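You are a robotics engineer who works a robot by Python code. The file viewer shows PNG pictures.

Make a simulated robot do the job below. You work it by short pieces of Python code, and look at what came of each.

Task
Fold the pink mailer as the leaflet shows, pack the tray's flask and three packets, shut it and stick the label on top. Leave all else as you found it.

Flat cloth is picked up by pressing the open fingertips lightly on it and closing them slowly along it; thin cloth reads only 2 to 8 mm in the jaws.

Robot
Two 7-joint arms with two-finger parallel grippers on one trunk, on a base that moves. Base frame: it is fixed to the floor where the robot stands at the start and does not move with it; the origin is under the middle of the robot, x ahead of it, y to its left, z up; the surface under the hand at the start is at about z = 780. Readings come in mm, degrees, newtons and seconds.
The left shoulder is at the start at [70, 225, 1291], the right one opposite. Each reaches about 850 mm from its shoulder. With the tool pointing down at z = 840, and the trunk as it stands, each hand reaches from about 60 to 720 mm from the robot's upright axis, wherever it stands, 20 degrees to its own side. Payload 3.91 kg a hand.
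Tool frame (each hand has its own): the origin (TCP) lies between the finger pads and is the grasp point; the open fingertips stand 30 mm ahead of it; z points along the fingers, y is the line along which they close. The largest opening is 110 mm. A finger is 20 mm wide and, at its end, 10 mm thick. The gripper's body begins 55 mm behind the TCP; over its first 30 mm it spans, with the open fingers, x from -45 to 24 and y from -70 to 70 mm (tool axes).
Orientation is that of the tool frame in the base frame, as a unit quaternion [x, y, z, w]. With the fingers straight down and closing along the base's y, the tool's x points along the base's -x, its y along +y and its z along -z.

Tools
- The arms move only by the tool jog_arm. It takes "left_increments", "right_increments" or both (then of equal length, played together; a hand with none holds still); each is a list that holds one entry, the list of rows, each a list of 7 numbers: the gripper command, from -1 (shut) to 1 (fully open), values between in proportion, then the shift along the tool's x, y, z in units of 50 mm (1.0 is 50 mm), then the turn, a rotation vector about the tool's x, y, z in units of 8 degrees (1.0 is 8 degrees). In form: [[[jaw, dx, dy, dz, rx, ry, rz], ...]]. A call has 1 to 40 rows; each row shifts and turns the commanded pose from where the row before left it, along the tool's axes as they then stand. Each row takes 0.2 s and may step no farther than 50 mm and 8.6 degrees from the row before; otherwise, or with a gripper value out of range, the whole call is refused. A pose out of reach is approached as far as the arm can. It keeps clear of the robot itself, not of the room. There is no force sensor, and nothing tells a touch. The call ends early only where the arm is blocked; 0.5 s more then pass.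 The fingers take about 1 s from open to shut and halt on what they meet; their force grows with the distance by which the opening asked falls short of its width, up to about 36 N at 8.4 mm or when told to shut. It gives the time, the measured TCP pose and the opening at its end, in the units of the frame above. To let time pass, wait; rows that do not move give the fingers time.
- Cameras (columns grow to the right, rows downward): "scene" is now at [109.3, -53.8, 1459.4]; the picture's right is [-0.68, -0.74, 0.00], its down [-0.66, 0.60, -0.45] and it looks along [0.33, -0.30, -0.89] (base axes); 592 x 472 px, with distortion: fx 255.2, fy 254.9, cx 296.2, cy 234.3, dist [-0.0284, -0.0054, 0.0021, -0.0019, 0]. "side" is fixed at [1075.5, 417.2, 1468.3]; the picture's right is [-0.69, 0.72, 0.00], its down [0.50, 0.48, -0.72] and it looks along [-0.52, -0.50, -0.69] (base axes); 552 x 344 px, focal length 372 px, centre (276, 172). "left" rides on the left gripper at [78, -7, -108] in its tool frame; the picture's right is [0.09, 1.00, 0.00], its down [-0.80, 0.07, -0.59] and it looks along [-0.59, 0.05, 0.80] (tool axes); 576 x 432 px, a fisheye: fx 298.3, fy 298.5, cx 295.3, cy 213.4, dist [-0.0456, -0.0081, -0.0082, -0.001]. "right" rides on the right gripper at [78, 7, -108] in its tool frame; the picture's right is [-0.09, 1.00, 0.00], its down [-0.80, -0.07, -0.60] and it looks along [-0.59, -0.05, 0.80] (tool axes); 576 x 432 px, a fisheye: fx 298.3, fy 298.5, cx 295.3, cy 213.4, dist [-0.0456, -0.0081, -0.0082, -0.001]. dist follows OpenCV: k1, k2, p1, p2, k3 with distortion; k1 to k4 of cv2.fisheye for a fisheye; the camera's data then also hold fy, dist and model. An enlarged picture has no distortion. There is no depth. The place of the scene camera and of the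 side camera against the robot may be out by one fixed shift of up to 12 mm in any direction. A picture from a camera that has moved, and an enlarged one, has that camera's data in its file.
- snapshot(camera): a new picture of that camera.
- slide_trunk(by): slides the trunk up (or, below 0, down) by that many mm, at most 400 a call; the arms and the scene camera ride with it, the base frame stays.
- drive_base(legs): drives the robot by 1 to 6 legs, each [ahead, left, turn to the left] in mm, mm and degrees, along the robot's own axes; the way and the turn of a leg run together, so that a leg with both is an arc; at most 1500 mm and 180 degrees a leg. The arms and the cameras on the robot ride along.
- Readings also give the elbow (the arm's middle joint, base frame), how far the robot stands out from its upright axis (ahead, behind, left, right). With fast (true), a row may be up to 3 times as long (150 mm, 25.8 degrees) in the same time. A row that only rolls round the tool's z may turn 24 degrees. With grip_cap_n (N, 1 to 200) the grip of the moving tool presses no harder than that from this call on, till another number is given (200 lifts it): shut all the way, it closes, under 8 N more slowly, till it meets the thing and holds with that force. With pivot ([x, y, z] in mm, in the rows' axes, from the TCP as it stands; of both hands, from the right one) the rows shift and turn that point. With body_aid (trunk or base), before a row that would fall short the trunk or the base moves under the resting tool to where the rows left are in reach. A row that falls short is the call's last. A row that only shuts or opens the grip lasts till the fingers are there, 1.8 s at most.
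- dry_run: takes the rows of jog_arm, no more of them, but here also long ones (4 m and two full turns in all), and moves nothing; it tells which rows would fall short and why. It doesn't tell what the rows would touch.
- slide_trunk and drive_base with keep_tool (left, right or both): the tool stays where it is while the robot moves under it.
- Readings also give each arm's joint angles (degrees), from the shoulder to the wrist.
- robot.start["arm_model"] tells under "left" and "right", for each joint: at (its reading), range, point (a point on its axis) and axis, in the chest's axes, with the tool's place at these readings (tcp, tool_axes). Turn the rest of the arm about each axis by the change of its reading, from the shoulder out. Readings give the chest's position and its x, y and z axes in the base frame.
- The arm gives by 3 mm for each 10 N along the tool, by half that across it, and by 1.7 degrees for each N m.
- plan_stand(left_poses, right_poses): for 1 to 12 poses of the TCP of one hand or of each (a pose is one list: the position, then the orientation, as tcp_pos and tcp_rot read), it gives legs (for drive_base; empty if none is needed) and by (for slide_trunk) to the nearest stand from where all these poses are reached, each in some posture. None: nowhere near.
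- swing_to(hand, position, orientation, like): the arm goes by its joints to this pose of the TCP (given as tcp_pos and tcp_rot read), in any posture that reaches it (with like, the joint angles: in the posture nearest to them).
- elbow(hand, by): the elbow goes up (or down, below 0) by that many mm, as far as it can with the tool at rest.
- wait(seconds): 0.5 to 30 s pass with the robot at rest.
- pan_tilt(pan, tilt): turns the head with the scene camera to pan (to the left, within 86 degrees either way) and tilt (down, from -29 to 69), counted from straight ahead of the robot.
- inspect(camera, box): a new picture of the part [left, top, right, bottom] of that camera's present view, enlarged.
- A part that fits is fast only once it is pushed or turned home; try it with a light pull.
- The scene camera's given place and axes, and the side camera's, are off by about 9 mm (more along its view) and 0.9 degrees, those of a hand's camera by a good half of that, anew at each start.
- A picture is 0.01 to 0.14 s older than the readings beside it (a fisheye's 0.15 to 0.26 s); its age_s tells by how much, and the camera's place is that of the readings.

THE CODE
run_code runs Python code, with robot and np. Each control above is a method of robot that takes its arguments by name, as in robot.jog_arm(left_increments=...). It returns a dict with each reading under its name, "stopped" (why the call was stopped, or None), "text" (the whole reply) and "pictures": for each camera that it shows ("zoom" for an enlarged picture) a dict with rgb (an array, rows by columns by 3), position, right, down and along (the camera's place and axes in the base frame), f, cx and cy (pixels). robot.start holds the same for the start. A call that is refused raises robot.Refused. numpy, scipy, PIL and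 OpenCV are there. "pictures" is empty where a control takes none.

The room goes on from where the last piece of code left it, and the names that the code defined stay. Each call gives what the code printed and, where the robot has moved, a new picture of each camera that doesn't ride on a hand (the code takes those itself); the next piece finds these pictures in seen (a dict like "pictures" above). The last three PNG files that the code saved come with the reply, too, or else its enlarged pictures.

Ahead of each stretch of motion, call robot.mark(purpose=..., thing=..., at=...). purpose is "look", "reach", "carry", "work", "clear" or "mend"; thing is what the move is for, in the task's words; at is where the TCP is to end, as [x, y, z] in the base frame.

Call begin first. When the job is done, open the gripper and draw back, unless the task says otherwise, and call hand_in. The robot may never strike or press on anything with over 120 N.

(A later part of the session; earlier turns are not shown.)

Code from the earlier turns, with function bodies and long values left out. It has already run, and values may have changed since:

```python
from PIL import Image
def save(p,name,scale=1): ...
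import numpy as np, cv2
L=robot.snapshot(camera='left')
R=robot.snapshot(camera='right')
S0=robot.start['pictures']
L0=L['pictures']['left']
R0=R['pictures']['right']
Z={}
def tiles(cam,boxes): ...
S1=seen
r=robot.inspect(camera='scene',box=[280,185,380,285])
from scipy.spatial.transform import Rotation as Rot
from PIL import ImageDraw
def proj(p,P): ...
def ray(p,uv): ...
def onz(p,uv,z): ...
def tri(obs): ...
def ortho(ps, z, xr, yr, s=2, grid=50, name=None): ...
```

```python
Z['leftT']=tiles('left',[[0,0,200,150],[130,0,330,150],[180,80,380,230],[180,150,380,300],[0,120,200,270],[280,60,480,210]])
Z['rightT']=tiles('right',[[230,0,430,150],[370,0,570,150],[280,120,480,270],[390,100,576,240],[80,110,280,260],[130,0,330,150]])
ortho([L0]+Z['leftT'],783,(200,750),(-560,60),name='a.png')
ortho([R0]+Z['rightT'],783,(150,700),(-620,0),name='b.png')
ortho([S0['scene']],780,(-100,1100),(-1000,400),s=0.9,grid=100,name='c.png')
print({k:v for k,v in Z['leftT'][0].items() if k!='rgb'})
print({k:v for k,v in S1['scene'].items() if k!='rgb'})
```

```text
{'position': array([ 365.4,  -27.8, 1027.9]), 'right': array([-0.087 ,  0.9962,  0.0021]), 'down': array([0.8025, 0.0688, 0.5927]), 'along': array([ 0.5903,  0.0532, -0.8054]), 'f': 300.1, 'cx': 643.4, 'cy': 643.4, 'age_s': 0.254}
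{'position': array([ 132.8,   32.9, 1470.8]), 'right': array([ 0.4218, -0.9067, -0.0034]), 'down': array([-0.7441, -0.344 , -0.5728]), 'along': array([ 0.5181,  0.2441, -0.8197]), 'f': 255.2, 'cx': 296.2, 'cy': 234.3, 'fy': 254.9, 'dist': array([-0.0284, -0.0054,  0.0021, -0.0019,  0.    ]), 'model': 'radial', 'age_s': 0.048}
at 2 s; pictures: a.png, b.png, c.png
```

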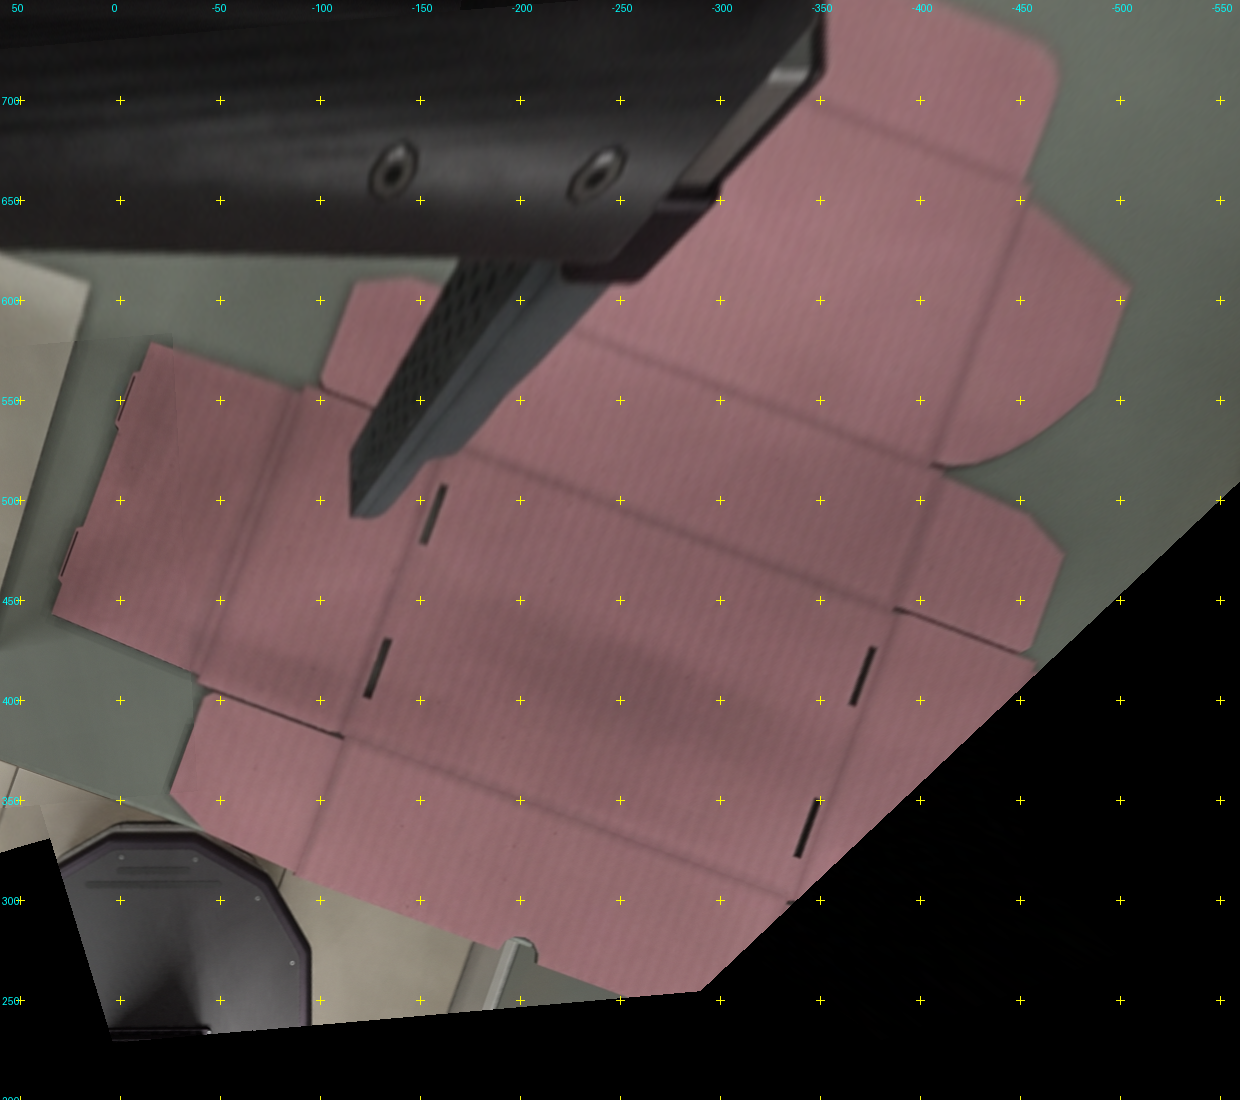

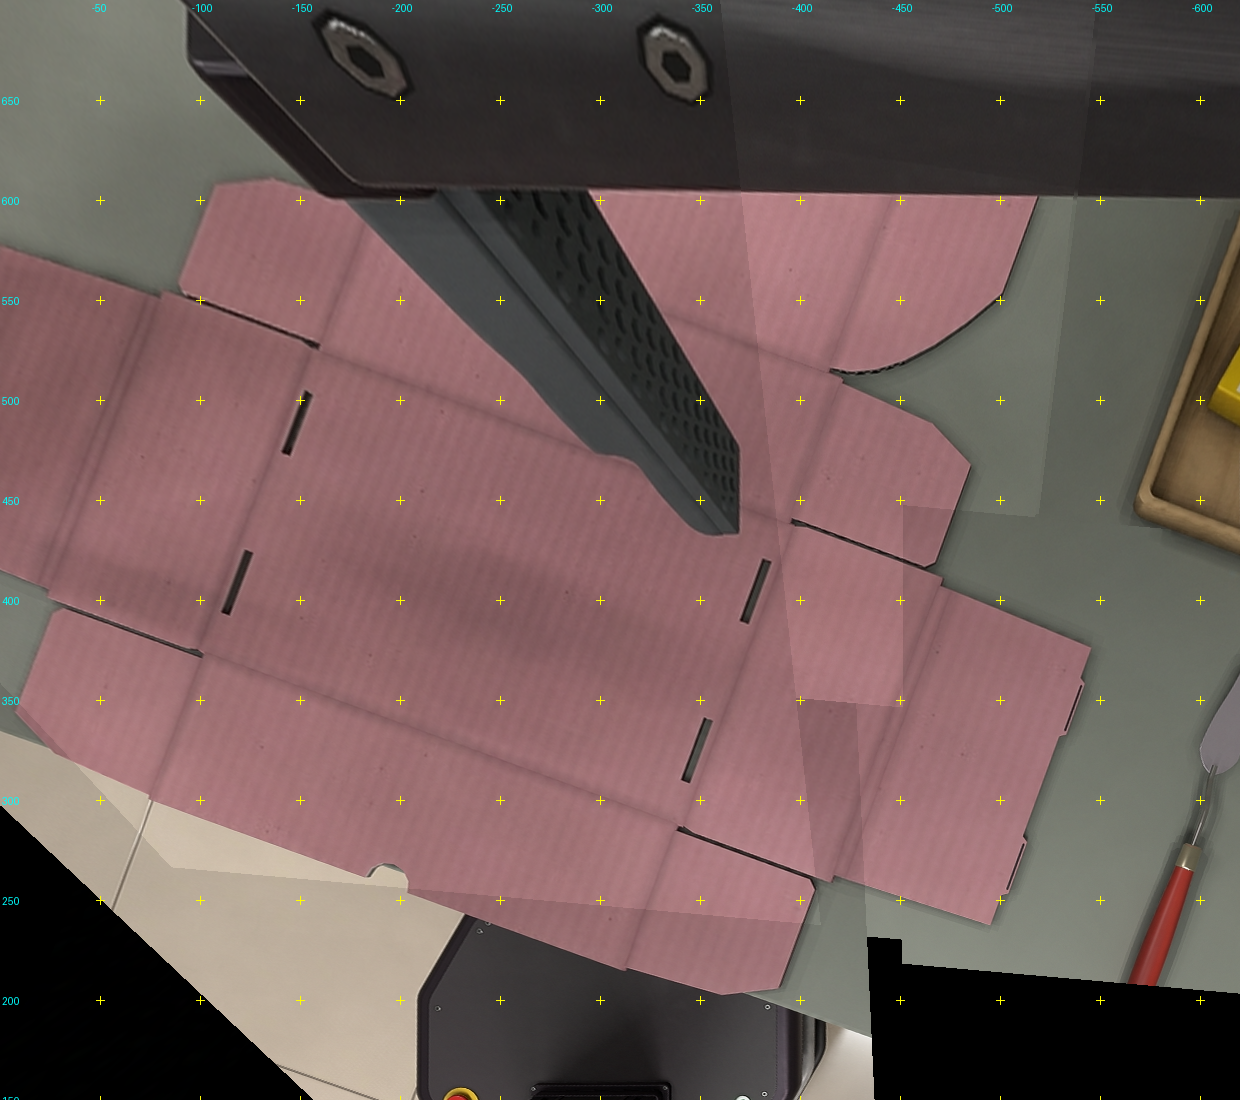

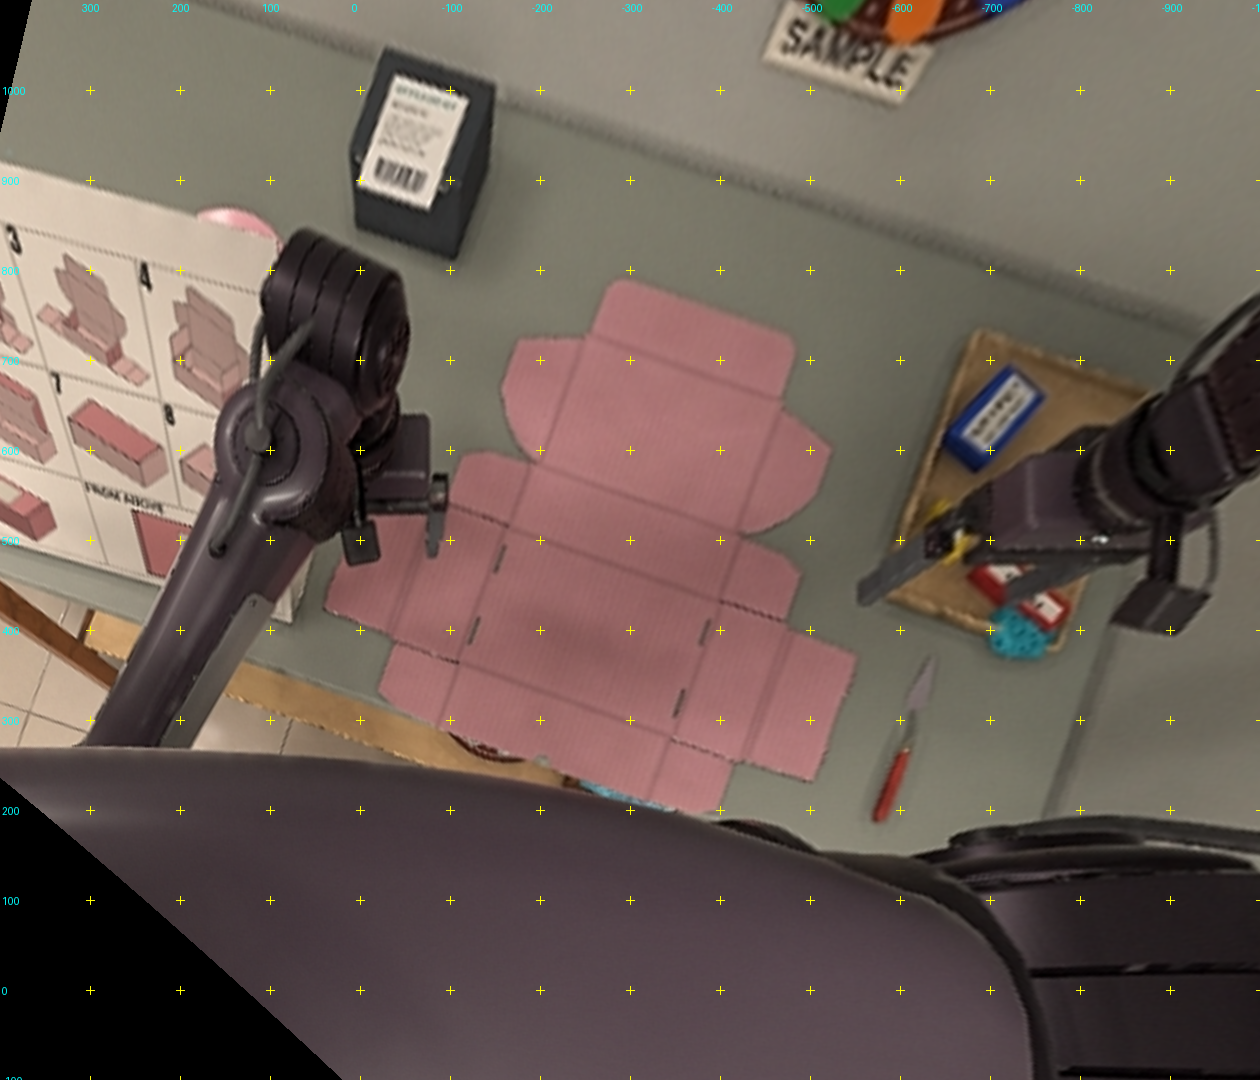

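```python
from scipy.optimize import least_squares
# picks in ortho pictures (u,v); views: name:(cam, pic, xmax, ymax)
views={'s0':('scene',S0['scene'],800,60),'sd':('side',S0['side'],800,60),'s1':('scene',S1['scene'],800,60),'l':('left',Z['leftT'][0],750,60),'r':('right',Z['rightT'][0],700,0)}
picks={
'slotLB':{'s0':(429,647),'sd':(432.5,646),'s1':(459.5,624.5),'l':(434,514.5),'r':(297,423.5)},
'slotLF':{'s0':(372.5,804),'sd':(376.5,804),'s1':(401,784),'l':(378,668),'r':(237,582.5)},
'slotRB':{'s0':(882,807),'sd':(880,811.5),'s1':(916,788),'l':(863,676),'r':(755.5,591)},
'slotRF':{'s0':(825.5,965),'sd':(824,969.5),'s1':(857,948),'l':(807,827),'r':(697,750)},
'lidL':{'s0':(620,145),'sd':(617,143),'s1':(654,113)},
'lidR':{'s0':(1056,296),'sd':(1049,300),'s1':(1097,267),'l':(1031,185)},
'wingL1':{'s0':(472,157),'sd':(474,154),'s1':(505,126)},
'wingL2':{'s0':(433,263),'sd':(436,259),'s1':(465,234)},
'wingR1':{'s0':(1165,399),'sd':(1157,407),'s1':(1206,373),'l':(1131,288)},
'wingR2':{'s0':(1129,504),'sd':(1120,512),'s1':(1167,481),'l':(1096,389),'r':(1002,294)},
'earLB1':{'s0':(346,414),'sd':(350,409),'l':(356,283),'r':(216,185)},
'earRB1':{'s0':(1097,677),'sd':(1091,685),'s1':(1134,656),'l':(1064,554),'r':(971,465)},
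'earRB2':{'s0':(1058,636),'sd':(1052,642),'s1':(1096,614),'l':(1029,514),'r':(933,423)},
'inRB':{'s0':(1220,858),'sd':(1211,866),'r':(1091,647)},
'inLF':{'s0':(39,753),'l':(52,613)},
'inLB':{'sd':(144,471),'l':(151,343)},
'outRB':{'s0':(1068,790),'sd':(1061,795),'s1':(1103,771),'r':(942,577),'l':(1038,661)},
'outLF':{'s0':(188,821),'sd':(191,818),'s1':(217,804),'l':(197,682),'r':(47,597)},
'outLB':{'sd':(300,514),'l':(305,386),'r':(162,291)},
'earLF1':{'s0':(159,933),'s1':(186,915),'l':(169,793),'r':(16,712)},
'frontL':{'s0':(288,1017),'s1':(315,997),'l':(294,873),'r':(149,798)},
'baseRB':{'s0':(916,736),'sd':(912,741),'s1':(950,716),'l':(894,609),'r':(792,521)},
'baseRF':{'s0':(806,1043),'sd':(804,1047),'s1':(836,1026),'r':(677,828)},
'baseLF':{'s0':(338,874),'sd':(342,874),'s1':(366,854),'l':(344,737),'r':(203,654)},
'baseLB':{'s0':(448,570),'sd':(451,568),'s1':(479,546),'r':(319,346)},
}
def axes(p): return np.stack([p['right'],p['down'],p['along']],1)
OBS=[] # (point name, cam, position, axes, ray in cam frame, weight)
def addobs(name,cam,p,w,sig=1.0):
    A=axes(p); OBS.append((name,cam,p['position'].copy(),A,np.linalg.solve(A,w),sig))
for n,d in picks.items():
    for vn,(u,v) in d.items():
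        cam,p,xm,ym=views[vn]
        P=np.array([xm-v/2,ym-u/2,783.]); w=P-p['position']; w/=np.linalg.norm(w)
        addobs(n,cam,p,w,0.6)
CAMS=['scene','side','left','right']
PRI={'scene':([5,5,8],0.55),'side':([5,5,8],0.55),'left':([3,3,4],0.3),'right':([3,3,4],0.3)}
def bundle(OBS,extra=None,known={}):
    names=sorted(set(o[0] for o in OBS)-set(known))
    X0=[]
    for n in names:
        A=np.zeros((3,3));b=np.zeros(3)
        for o in OBS:
            if o[0]==n:
                w=o[3]@o[4]; w/=np.linalg.norm(w); M=np.eye(3)-np.outer(w,w); A+=M; b+=M@o[2]
        X0.append(np.linalg.lstsq(A,b,rcond=None)[0])
    def f(x,raw=False):
        C={c:x[6*i:6*i+6] for i,c in enumerate(CAMS)}
        Rm={c:Rot.from_rotvec(np.radians(C[c][3:])).as_matrix() for c in CAMS}
        X=dict(zip(names,x[24:].reshape(-1,3))); X.update(known)
        r=[]
        for n,cam,pos,A,wc,sig in OBS:
            w=A@Rm[cam]@wc; w=w/np.linalg.norm(w); d=X[n]-(pos+A@C[cam][:3])
            r.extend((d-w*(d@w))/sig)
        if raw: return C,X,np.array(r).reshape(-1,3)
        for c in CAMS:
            r.extend(C[c][:3]/np.array(PRI[c][0])); r.extend(C[c][3:]/PRI[c][1])
        if extra: r.extend(extra(X))
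        return np.array(r)
    s=least_squares(f,np.r_[np.zeros(24),np.ravel(X0)],loss='soft_l1',f_scale=2)
    return f(s.x,True)
def ex(X):
    zs=np.array([X[n][2] for n in ['slotLB','slotLF','slotRB','slotRF']])
    return list((zs-zs.mean())/0.2)+[(zs.mean()-783)/4]
CAL,X,res=bundle(OBS,ex)
np.set_printoptions(precision=1,suppress=True,linewidth=150)
for c in CAL: print(c,np.round(CAL[c],2).tolist())
for n in X: print(n,X[n])
print(np.sqrt((res**2).sum(1).mean()))
```

```text
scene [-0.39, -6.96, 7.92, -0.03, -0.46, 0.69]
side [-2.21, -1.6, -11.69, -0.42, -0.34, 0.29]
left [6.91, -2.09, -6.92, 0.28, -0.61, -0.27]
right [1.17, -0.9, 2.66, -0.26, -0.59, -0.21]
baseLB [ 526.9 -166.8  781.9]
baseLF [ 374.8 -110.6  782.1]
baseRB [ 440.8 -398.7  781.5]
baseRF [ 288.4 -342.3  781.7]
earLB1 [ 606.1 -116.7  781.9]
earLF1 [346.1 -21.  782.2]
earRB1 [ 469.1 -488.2  782. ]
earRB2 [ 490.  -469.4  781.8]
frontL [304.3 -84.9 781.9]
inLB [575.2 -12.5 781.9]
inLF [438.3  38.8 779.9]
inRB [ 378.3 -547.9  781.7]
lidL [ 739.5 -253.9  781.3]
lidR [ 660.8 -470.6  781.3]
outLB [553.6 -90.9 782. ]
outLF [402.2 -35.7 781.9]
outRB [ 413.2 -473.6  781.6]
slotLB [ 488.2 -156.9  782.2]
slotLF [ 409.7 -128.   782.2]
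slotRB [ 405.6 -381.3  782.2]
slotRF [ 327.1 -352.3  782.2]
wingL1 [ 734.2 -180.3  781.9]
wingL2 [ 681.4 -160.5  781.8]
wingR1 [ 607.7 -523.4  781.9]
wingR2 [ 554.9 -504.4  782. ]
0.5082003926783626
at 2 s; pictures: none, as the robot has not moved
```

```python
def cor(p,cam):
    q=dict(p); A=axes(p); c=CAL[cam]
    q['position']=p['position']+A@c[:3]
    B=A@Rot.from_rotvec(np.radians(c[3:])).as_matrix()
    q['right'],q['down'],q['along']=B[:,0],B[:,1],B[:,2]
    return q
C0=np.mean([X[n] for n in ['slotLB','slotLF','slotRB','slotRF']],0)
v=(X['slotLB']+X['slotLF']-X['slotRB']-X['slotRF']); yaw0=np.degrees(np.arctan2(v[1],v[0]))-90
print(C0,yaw0)
class Fr:
    def __init__(s,o,yaw):
        s.o=np.array(o,float); s.yaw=yaw; s.R=Rot.from_euler('z',yaw,degrees=True).as_matrix()
    def w(s,p): return np.asarray(p,float)@s.R.T+s.o
    def l(s,P): return (np.asarray(P,float)-s.o)@s.R
    def cam(s,p):
        q=dict(p); q['position']=s.l(p['position'])
        for k in ['right','down','along']: q[k]=p[k]@s.R
        return q
T=Fr([C0[0],C0[1],780],yaw0)   # table frame: origin at the blank's base centre at the start
for n in X: print(n,T.l(X[n]))
ps=[T.cam(cor(p,'scene')) for p in [S0['scene'],Z['sceneA']]+Z['sceneT']]
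ortho(ps,2,(-220,420),(-320,320),s=2,name='a.png')
ps=[T.cam(cor(p,'side')) for p in [S0['side'],Z['sideA']]+Z['sideT']]
ortho(ps,2,(-250,650),(-700,700),s=1,name='b.png')
r=robot.inspect(camera='side',box=[260,150,352,207]); save(r['pictures']['zoom'],'c.png',2)
```

```text
[ 407.7 -254.6  782.2] -20.22178182730596
baseLB [ 81.6 123.7   1.9]
baseLF [-80.6 123.8   2.1]
baseRB [  80.9 -123.7    1.5]
baseRF [ -81.6 -123.5    1.7]
earLB1 [138.6 198.    1.9]
earLF1 [-138.5  198.     2.2]
earRB1 [ 138.3 -197.9    2. ]
earRB2 [ 151.5 -173.1    1.8]
frontL [-155.6  123.5    1.9]
inLB [ 73.5 285.1   1.9]
inLF [-72.6 285.9  -0.1]
inRB [  73.9 -285.4    1.7]
lidL [311.1 115.4   1.3]
lidR [ 312.2 -115.2    1.3]
outLB [ 80.4 204.1   2. ]
outLF [-80.8 203.5   1.9]
outRB [  80.9 -203.5    1.6]
slotLB [ 41.8 119.5   2.2]
slotLF [-41.8 119.5   2.2]
slotRB [  41.9 -119.6    2.2]
slotRF [ -41.9 -119.5    2.2]
wingL1 [280.7 182.6   1.9]
wingL2 [224.3 182.9   1.8]
wingR1 [ 280.6 -183.1    1.9]
wingR2 [ 224.5 -183.4    2. ]
at 2 s; pictures: a.png, b.png, c.png
```

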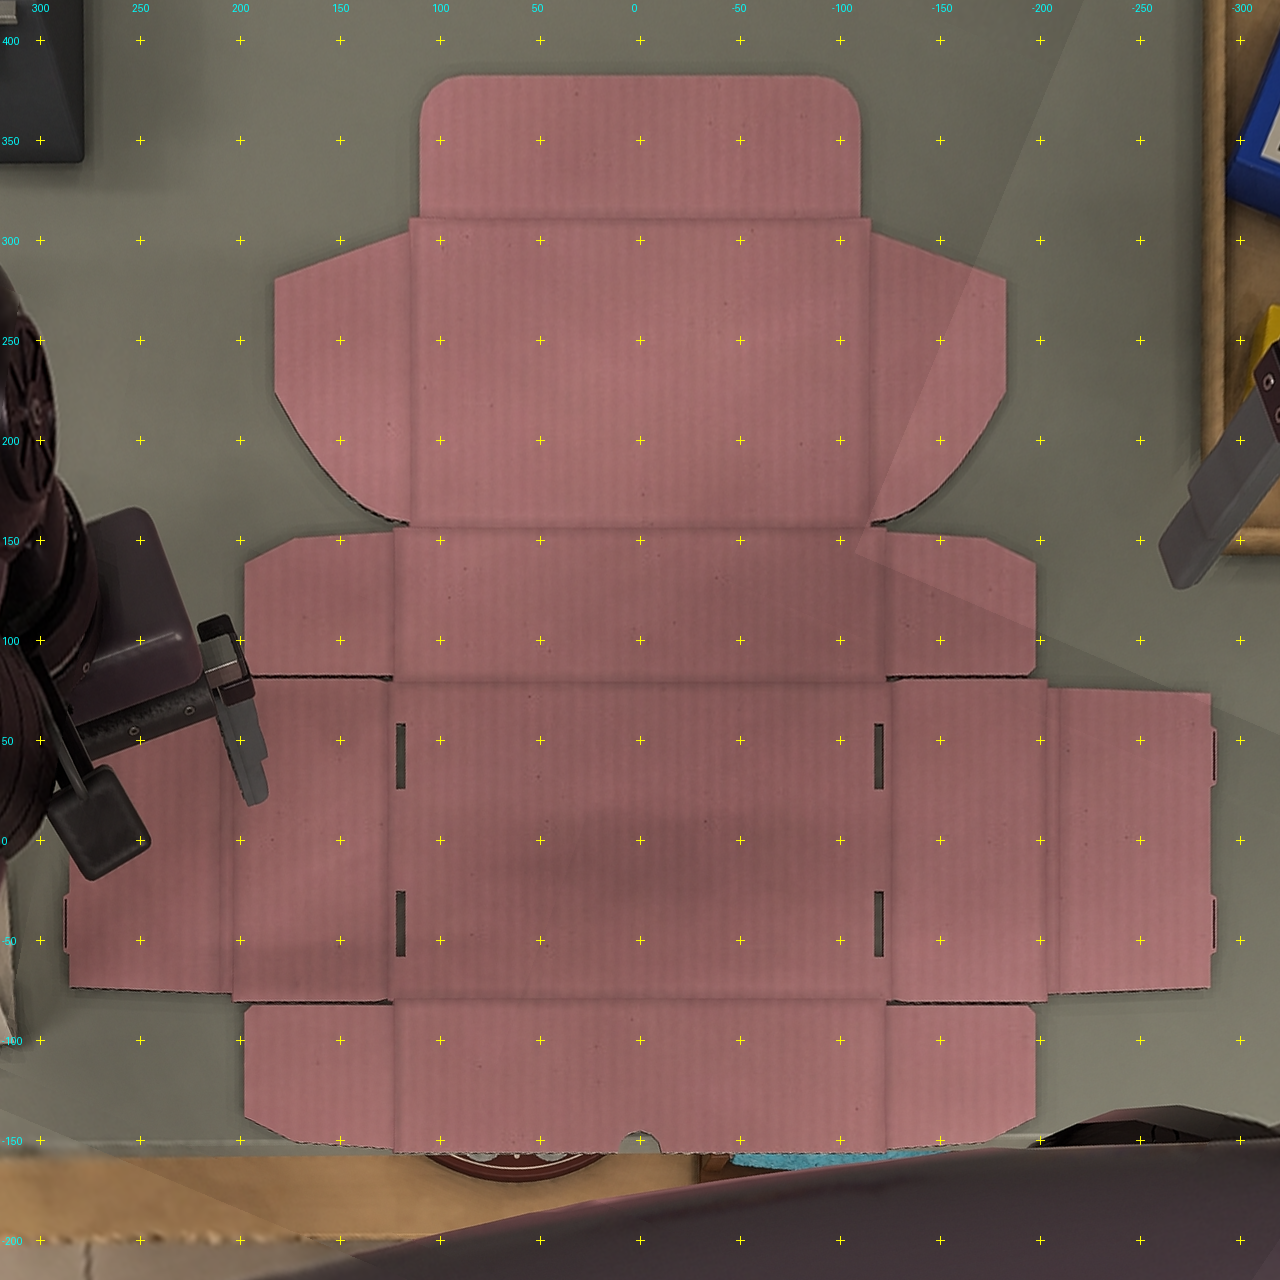

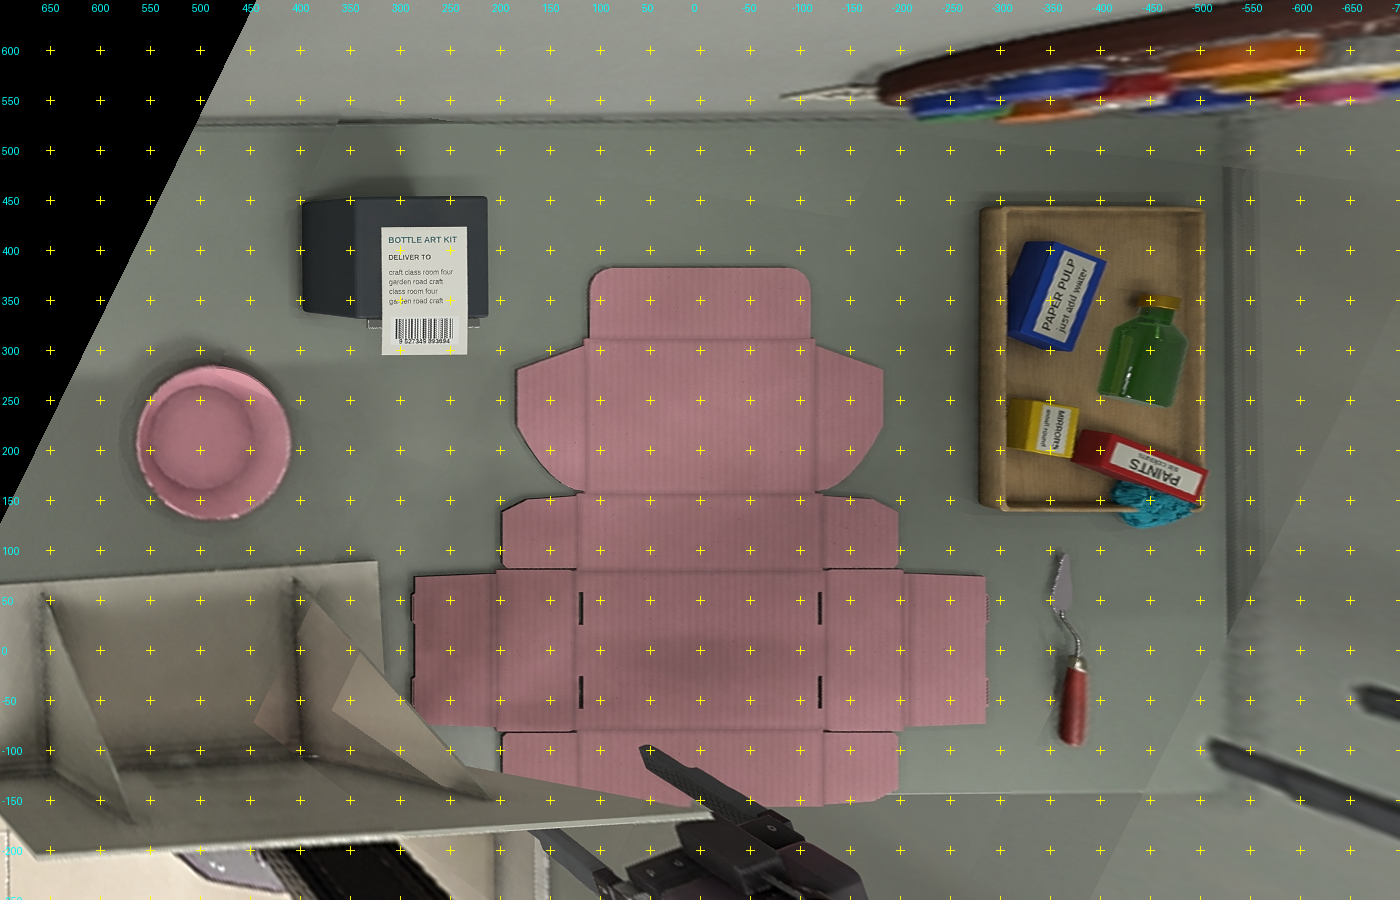

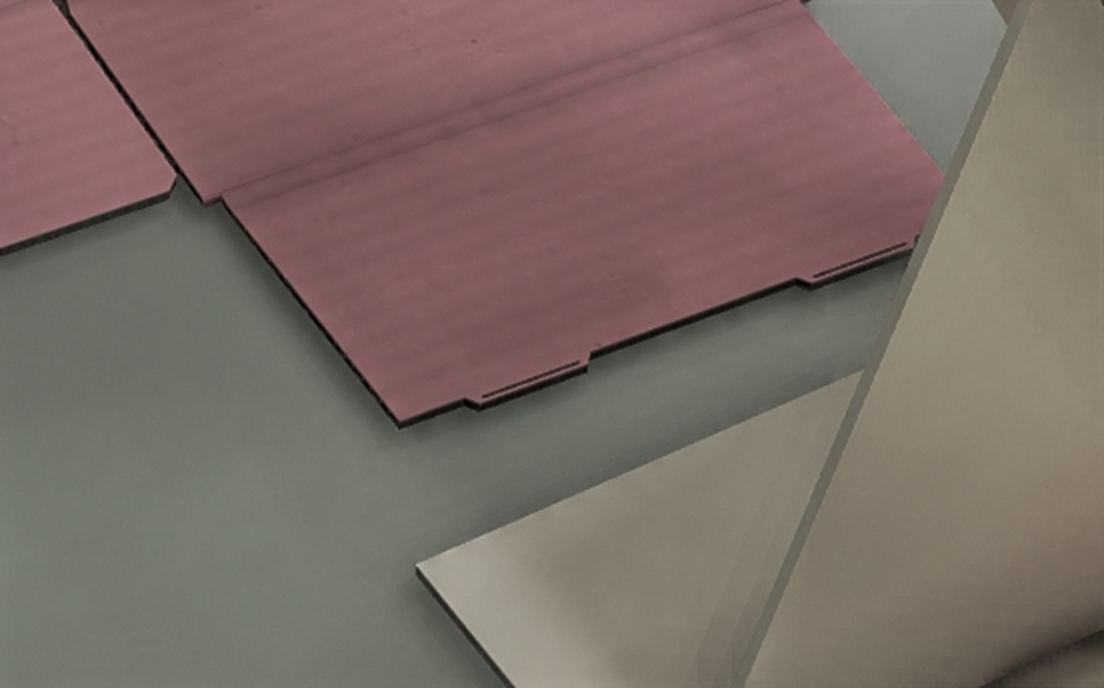

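```python
r=robot.inspect(camera='side',box=[290,55,400,140]); a=r['pictures']['zoom']; save(a,'a.png',2); Z['sideLH']=a
r=robot.inspect(camera='right',box=[380,130,460,190]); b=r['pictures']['zoom']; save(b,'b.png',1.5); Z['rf1']=b
r=robot.inspect(camera='side',box=[190,0,282,57]); c=r['pictures']['zoom']; save(c,'c.png',2); Z['sideRH']=c
```

```text
at 2 s; pictures: a.png, b.png, c.png
```

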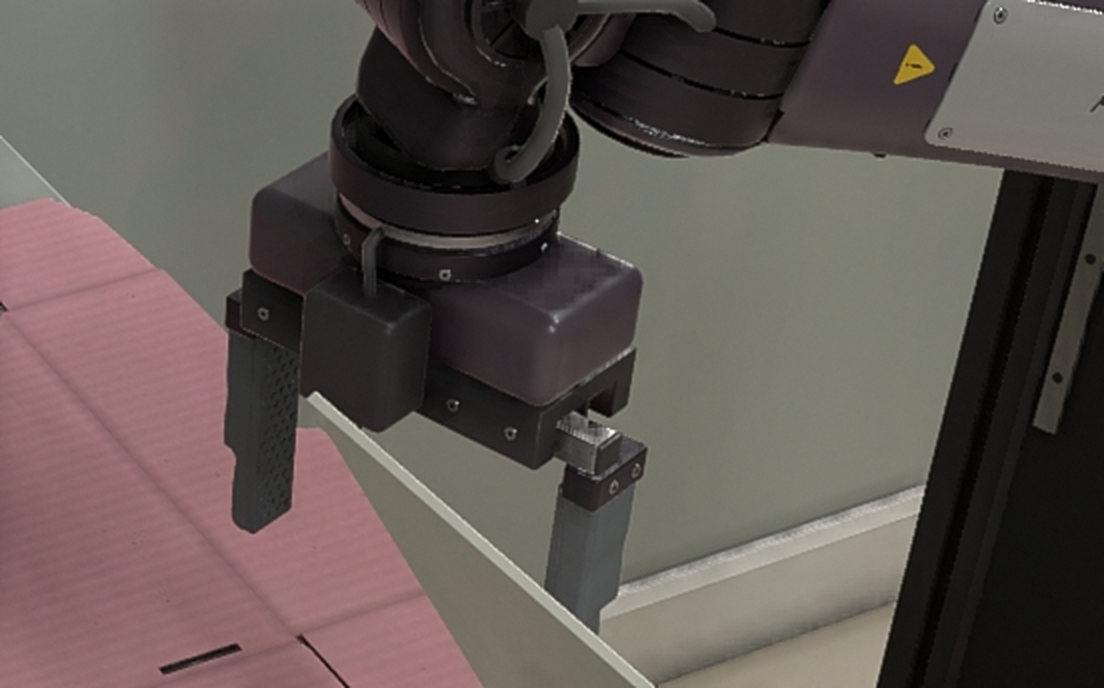

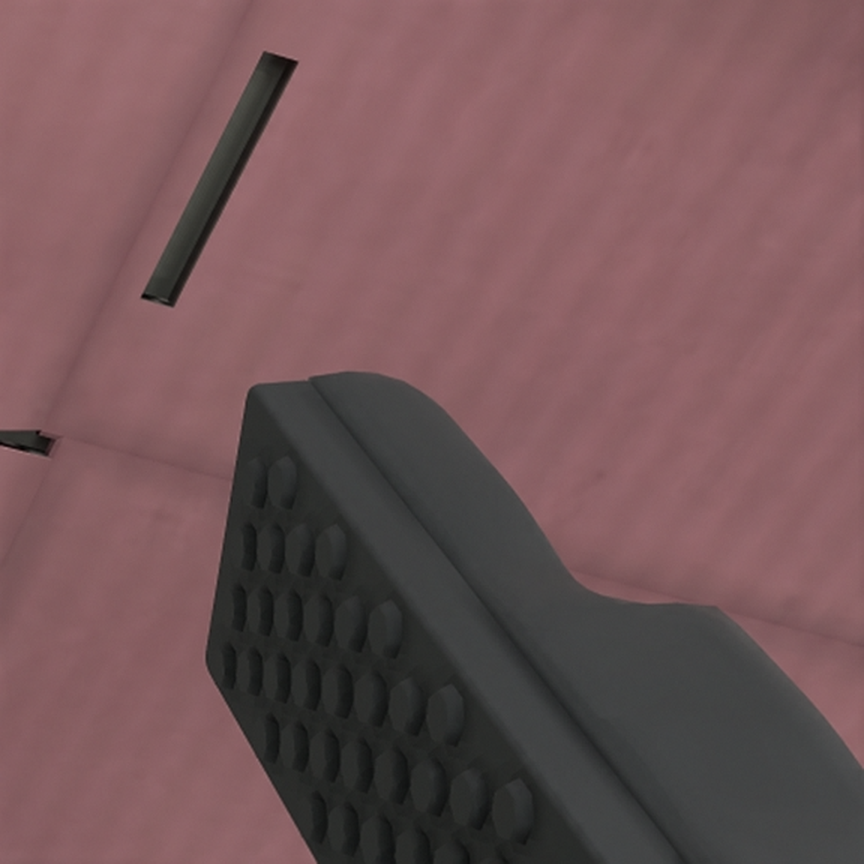

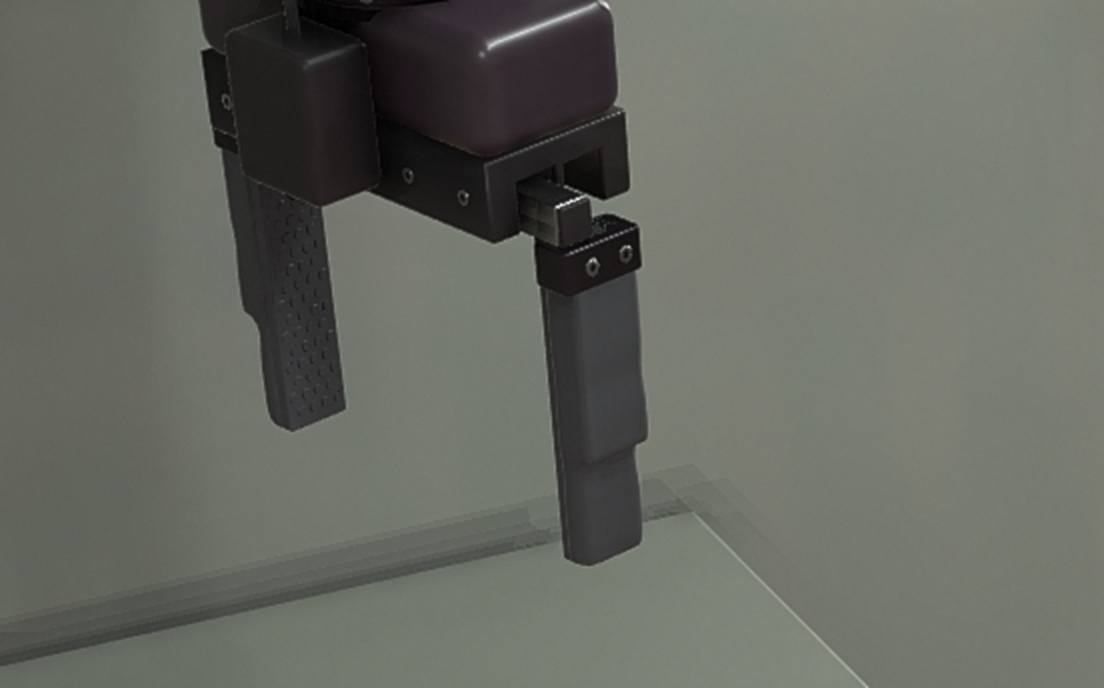

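```python
def toolpose(r,h): return np.array(r[h+'_tcp_pos'],float),Rot.from_quat(r[h+'_tcp_rot']).as_matrix()
st=robot.wait.__self__ if False else None
lastr=dict(left_tcp_pos=[443.0,-22.1,917.7],left_tcp_rot=[0.001,1,0.001,-0.001],right_tcp_pos=[364.6,-493.9,979.5],right_tcp_rot=[0,1,0.001,0])
def overlay(p,pts,name,scale=2,lines=[]):
    im=Image.fromarray(p['rgb']); im=im.resize((int(im.width*scale),int(im.height*scale)),Image.LANCZOS); d=ImageDraw.Draw(im)
    for P in pts:
        u,v=proj(p,np.array([P]))[0]*scale
        d.ellipse([u-2,v-2,u+2,v+2],outline=(255,255,0))
    for ln in lines:
        ln=np.array(ln); Q=np.concatenate([np.linspace(ln[i],ln[i+1],8) for i in range(len(ln)-1)])
        uv=proj(p,Q)*scale
        for i in range(len(uv)-1):
            if uv[i,0]>-5000 and uv[i+1,0]>-5000: d.line([*uv[i],*uv[i+1]],fill=(0,255,255),width=1)
    im.save(name); return im
def padpts(h,r,w=110):
    p,Rm=toolpose(r,h); return [p+Rm@np.array([sx*10,sy*w/2,30]) for sx in (1,-1) for sy in (1,-1)]
overlay(cor(Z['sideRH'],'side'),padpts('right',lastr),'a.png')
overlay(cor(L0,'left'),padpts('left',robot.start),'b.png',2)
overlay(cor(R0,'right'),padpts('right',robot.start),'c.png',2)
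```

```text
at 2 s; pictures: a.png, b.png, c.png
```

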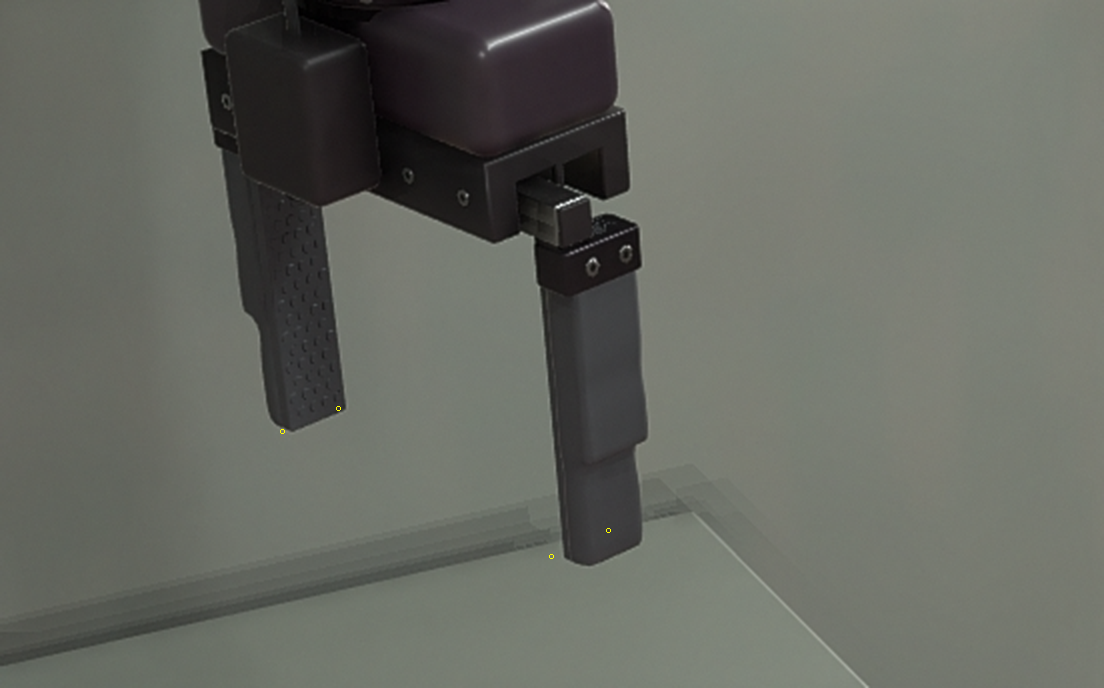

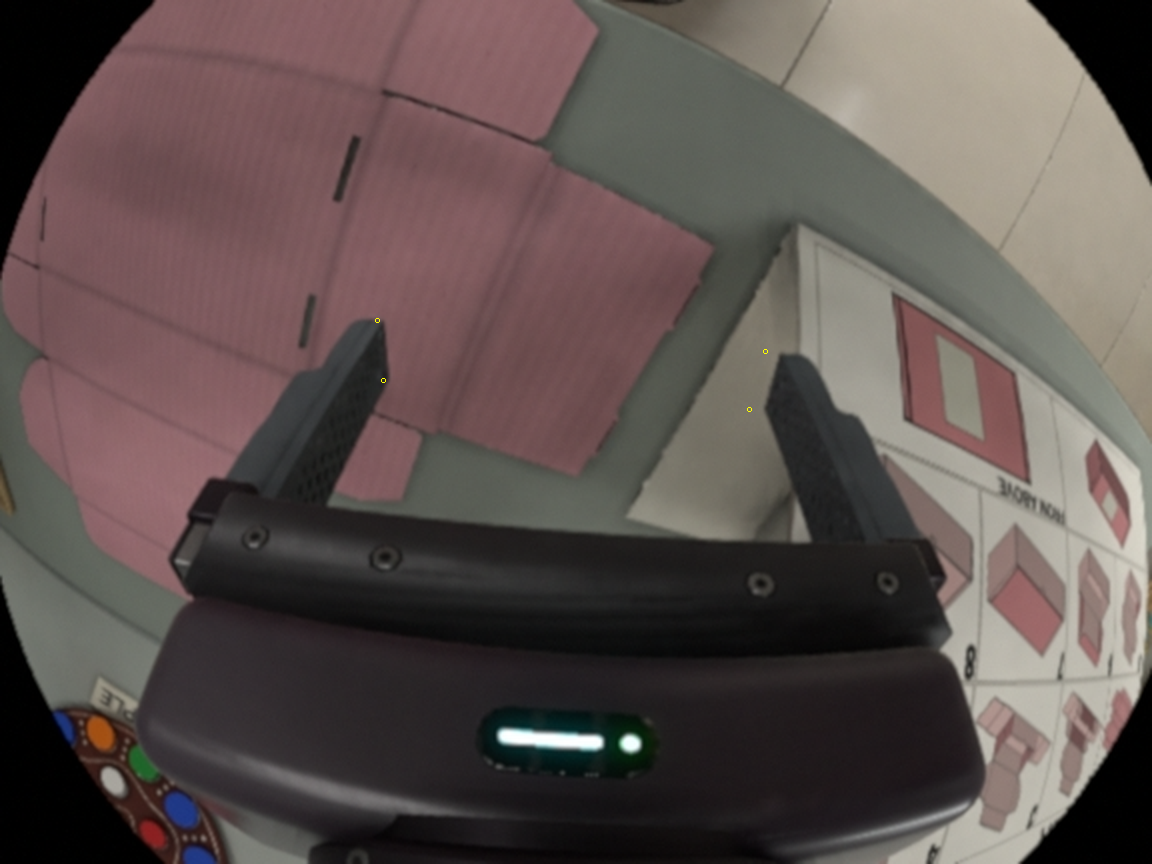

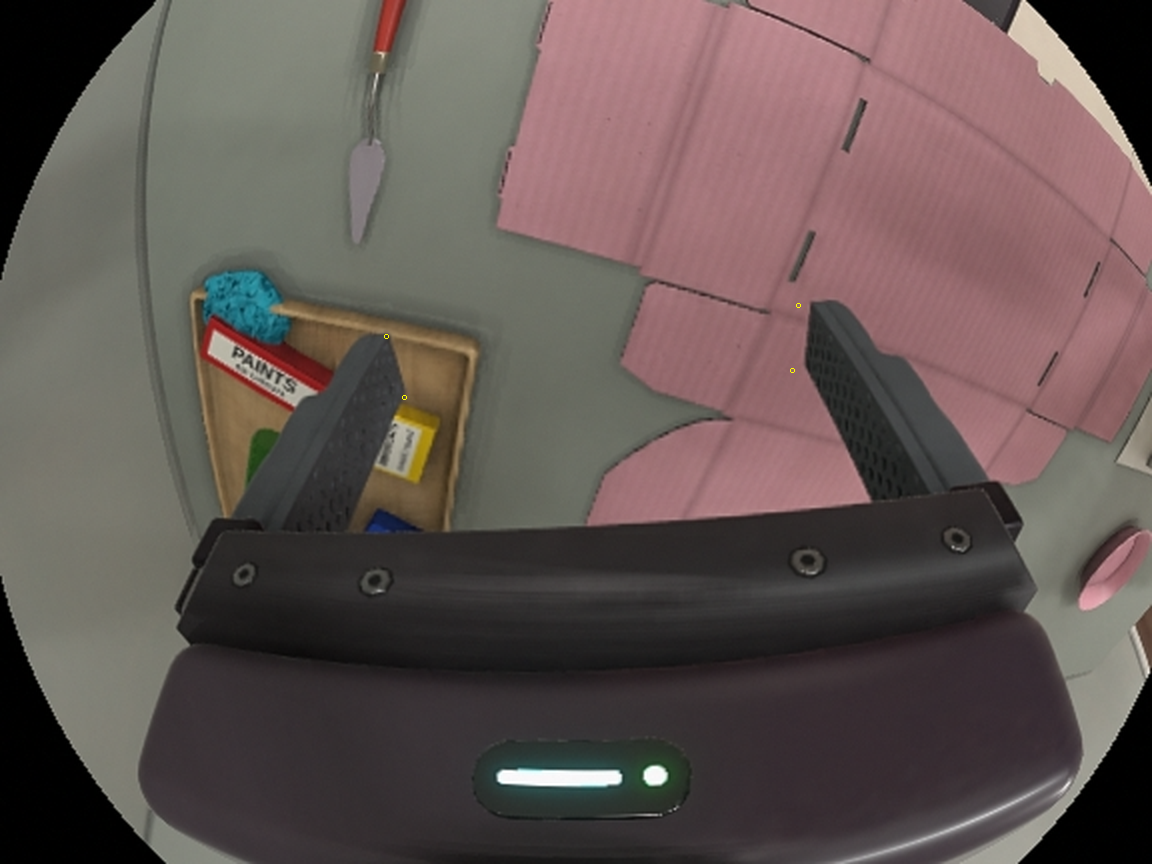

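```python
KNOWN={}
def addtip(name,cam,p,uv,h,r,loc,sig=0.4):
    pp,Rm=toolpose(r,h); KNOWN[name]=pp+Rm@np.array(loc); addobs(name,cam,p,ray(p,uv),sig)
W=56.75
for i,(uv,loc) in enumerate([((383,321),(10,-W,30)),((388,380),(-10,-W,30)),((781,355),(10,W,30)),((767,408),(-10,W,30))]):
    addtip('lt%d'%i,'left',L0,np.array(uv)/2,'left',robot.start,loc)
for i,(uv,loc) in enumerate([((388,335),(10,-W,30)),((406,394),(-10,-W,30)),((811,303),(10,W,30)),((806,362),(-10,W,30))]):
    addtip('rt%d'%i,'right',R0,np.array(uv)/2,'right',robot.start,loc)
for i,(uv,loc) in enumerate([((293,431),(-10,-W,30)),((345,408),(10,-W,30)),((565,558),(-10,W,30))]):
    addtip('st%d'%i,'side',Z['sideRH'],np.array(uv)/2,'right',lastr,loc,0.6)
for i,(uv,loc) in enumerate([((252,533),(-10,-W,30)),((291,510),(10,-W,30))]):
    addtip('su%d'%i,'side',Z['sideLH'],np.array(uv)/2,'left',lastr,loc,0.6)
CAL,X,res=bundle(OBS,ex,KNOWN)
for c in CAL: print(c,np.round(CAL[c],2).tolist())
print(np.sqrt((res**2).sum(1).mean())); print(res[-13:])
C0=np.mean([X[n] for n in ['slotLB','slotLF','slotRB','slotRF']],0)
v=(X['slotLB']+X['slotLF']-X['slotRB']-X['slotRF']); yaw0=np.degrees(np.arctan2(v[1],v[0]))-90
print(C0,yaw0)
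T=Fr([C0[0],C0[1],780],yaw0)
for n in X:
    if n not in KNOWN: print(n,T.l(X[n]))
s1=T.cam(cor(S1['scene'],'scene')); sd=T.cam(cor(S0['side'],'side')); s0=T.cam(cor(S0['scene'],'scene'))
print('leaf top right',tri([(s1,(381,202)),(sd,(313,102))]))
print('leaf top left',tri([(s1,(252,131.5)),(sd,(490,257))]))
print('leaf bot right',onz(T.cam(cor(L0,'left')),(399,112),2), onz(T.cam(cor(L0,'left')),(313,258),2))
```

```text
scene [1.1, -9.2, 6.52, -0.11, -0.43, 0.85]
side [-11.13, -1.2, -14.41, -0.39, -0.01, 0.19]
left [3.73, -2.34, -6.78, 0.17, -0.56, -0.14]
right [-0.49, 0.98, 2.09, 0.04, -0.84, -0.16]
0.9188909768518082
[[-0.6 -1.5  0.2]
 [ 0.1 -0.7  0.3]
 [-2.1 -0.4 -1.2]
 [ 1.1 -1.7  0. ]
 [-0.2  1.2 -0.7]
 [ 0.8  1.   0. ]
 [-0.9  0.5 -0.3]
 [ 2.6 -0.5  1.4]
 [ 1.7 -1.3  0.1]
 [ 0.2 -0.1 -0. ]
 [-0.3  0.8 -0.9]
 [ 1.  -1.  -0.2]
 [ 0.2 -1.7  1.2]]
[ 408.1 -257.1  781.6] -20.36975514710194
baseLB [ 82. 124.   1.]
baseLF [-80.8 124.    2. ]
baseRB [  81.2 -124.     0.6]
baseRF [ -81.9 -123.6    1.6]
earLB1 [139.2 198.2   0.7]
earLF1 [-138.9  198.4    1.8]
earRB1 [ 139.  -198.5    0.8]
earRB2 [ 152.1 -173.6    0.6]
frontL [-156.   123.8    1.8]
inLB [ 73.9 285.3   1. ]
inLF [-72.4 286.9  -2.2]
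inRB [  74.2 -286.4    0.5]
lidL [312.6 115.9  -0.1]
lidR [ 313.6 -115.7   -0.3]
outLB [ 80.7 204.    1. ]
outLF [-81.  203.8   1.5]
outRB [  81.3 -204.1    0.5]
slotLB [ 41.9 119.7   1.7]
slotLF [-41.9 119.7   1.7]
slotRB [  42.  -119.7    1.6]
slotRF [ -42.  -119.7    1.6]
wingL1 [282.  183.3   0.7]
wingL2 [225.4 183.6   0.7]
wingR1 [ 281.9 -183.9    0.2]
wingR2 [ 225.5 -184.     0.6]
leaf top right (array([ 50.8, 320.8, 266.9]), [4.7, 4.7])
leaf top left (array([ 21.9, 742.5, 264.5]), [0.6, 0.6])
leaf bot right [-102.4  313.     2. ] [ 89.2 323.4   2. ]
at 2 s; pictures: none, as the robot has not moved
```

```python
r=robot.dry_run(right_increments=[[[1,0,1,0,0,0,0],[1,-4,2,1,0,0,0],[1,-4,0,0,0,0,0]]])
print(r)
r=robot.inspect(camera='scene',box=[380,160,460,224]); save(r['pictures']['zoom'],'a.png',1.5); Z['lab_s1']=r['pictures']['zoom']
r=robot.inspect(camera='scene',box=[200,240,480,465]); save(r['pictures']['zoom'],'b.png',1.5)
```

```text
{'stopped': None, 'text': 'right hand would fall short: row 3 (row 3: joint 3 at its end (1 is at the shoulder); short by 101.0 mm and 0.0 degrees; no clear posture reaches the last pose from here; it does with the base 100.0 mm ahead and 0.0 to the left and the trunk moved by -150.0; with body_aid the robot looks for a place from which the rows are in reach)', 'right hand would fall short': 'row 3 (row 3: joint 3 at its end (1 is at the shoulder); short by 101.0 mm and 0.0 degrees; no clear posture reaches the last pose from here; it does with the base 100.0 mm ahead and 0.0 to the left and the trunk moved by -150.0; with body_aid the robot looks for a place from which the rows are in reach)', 'pictures': {}}
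at 2 s; pictures: scene, side, a.png, b.png
```

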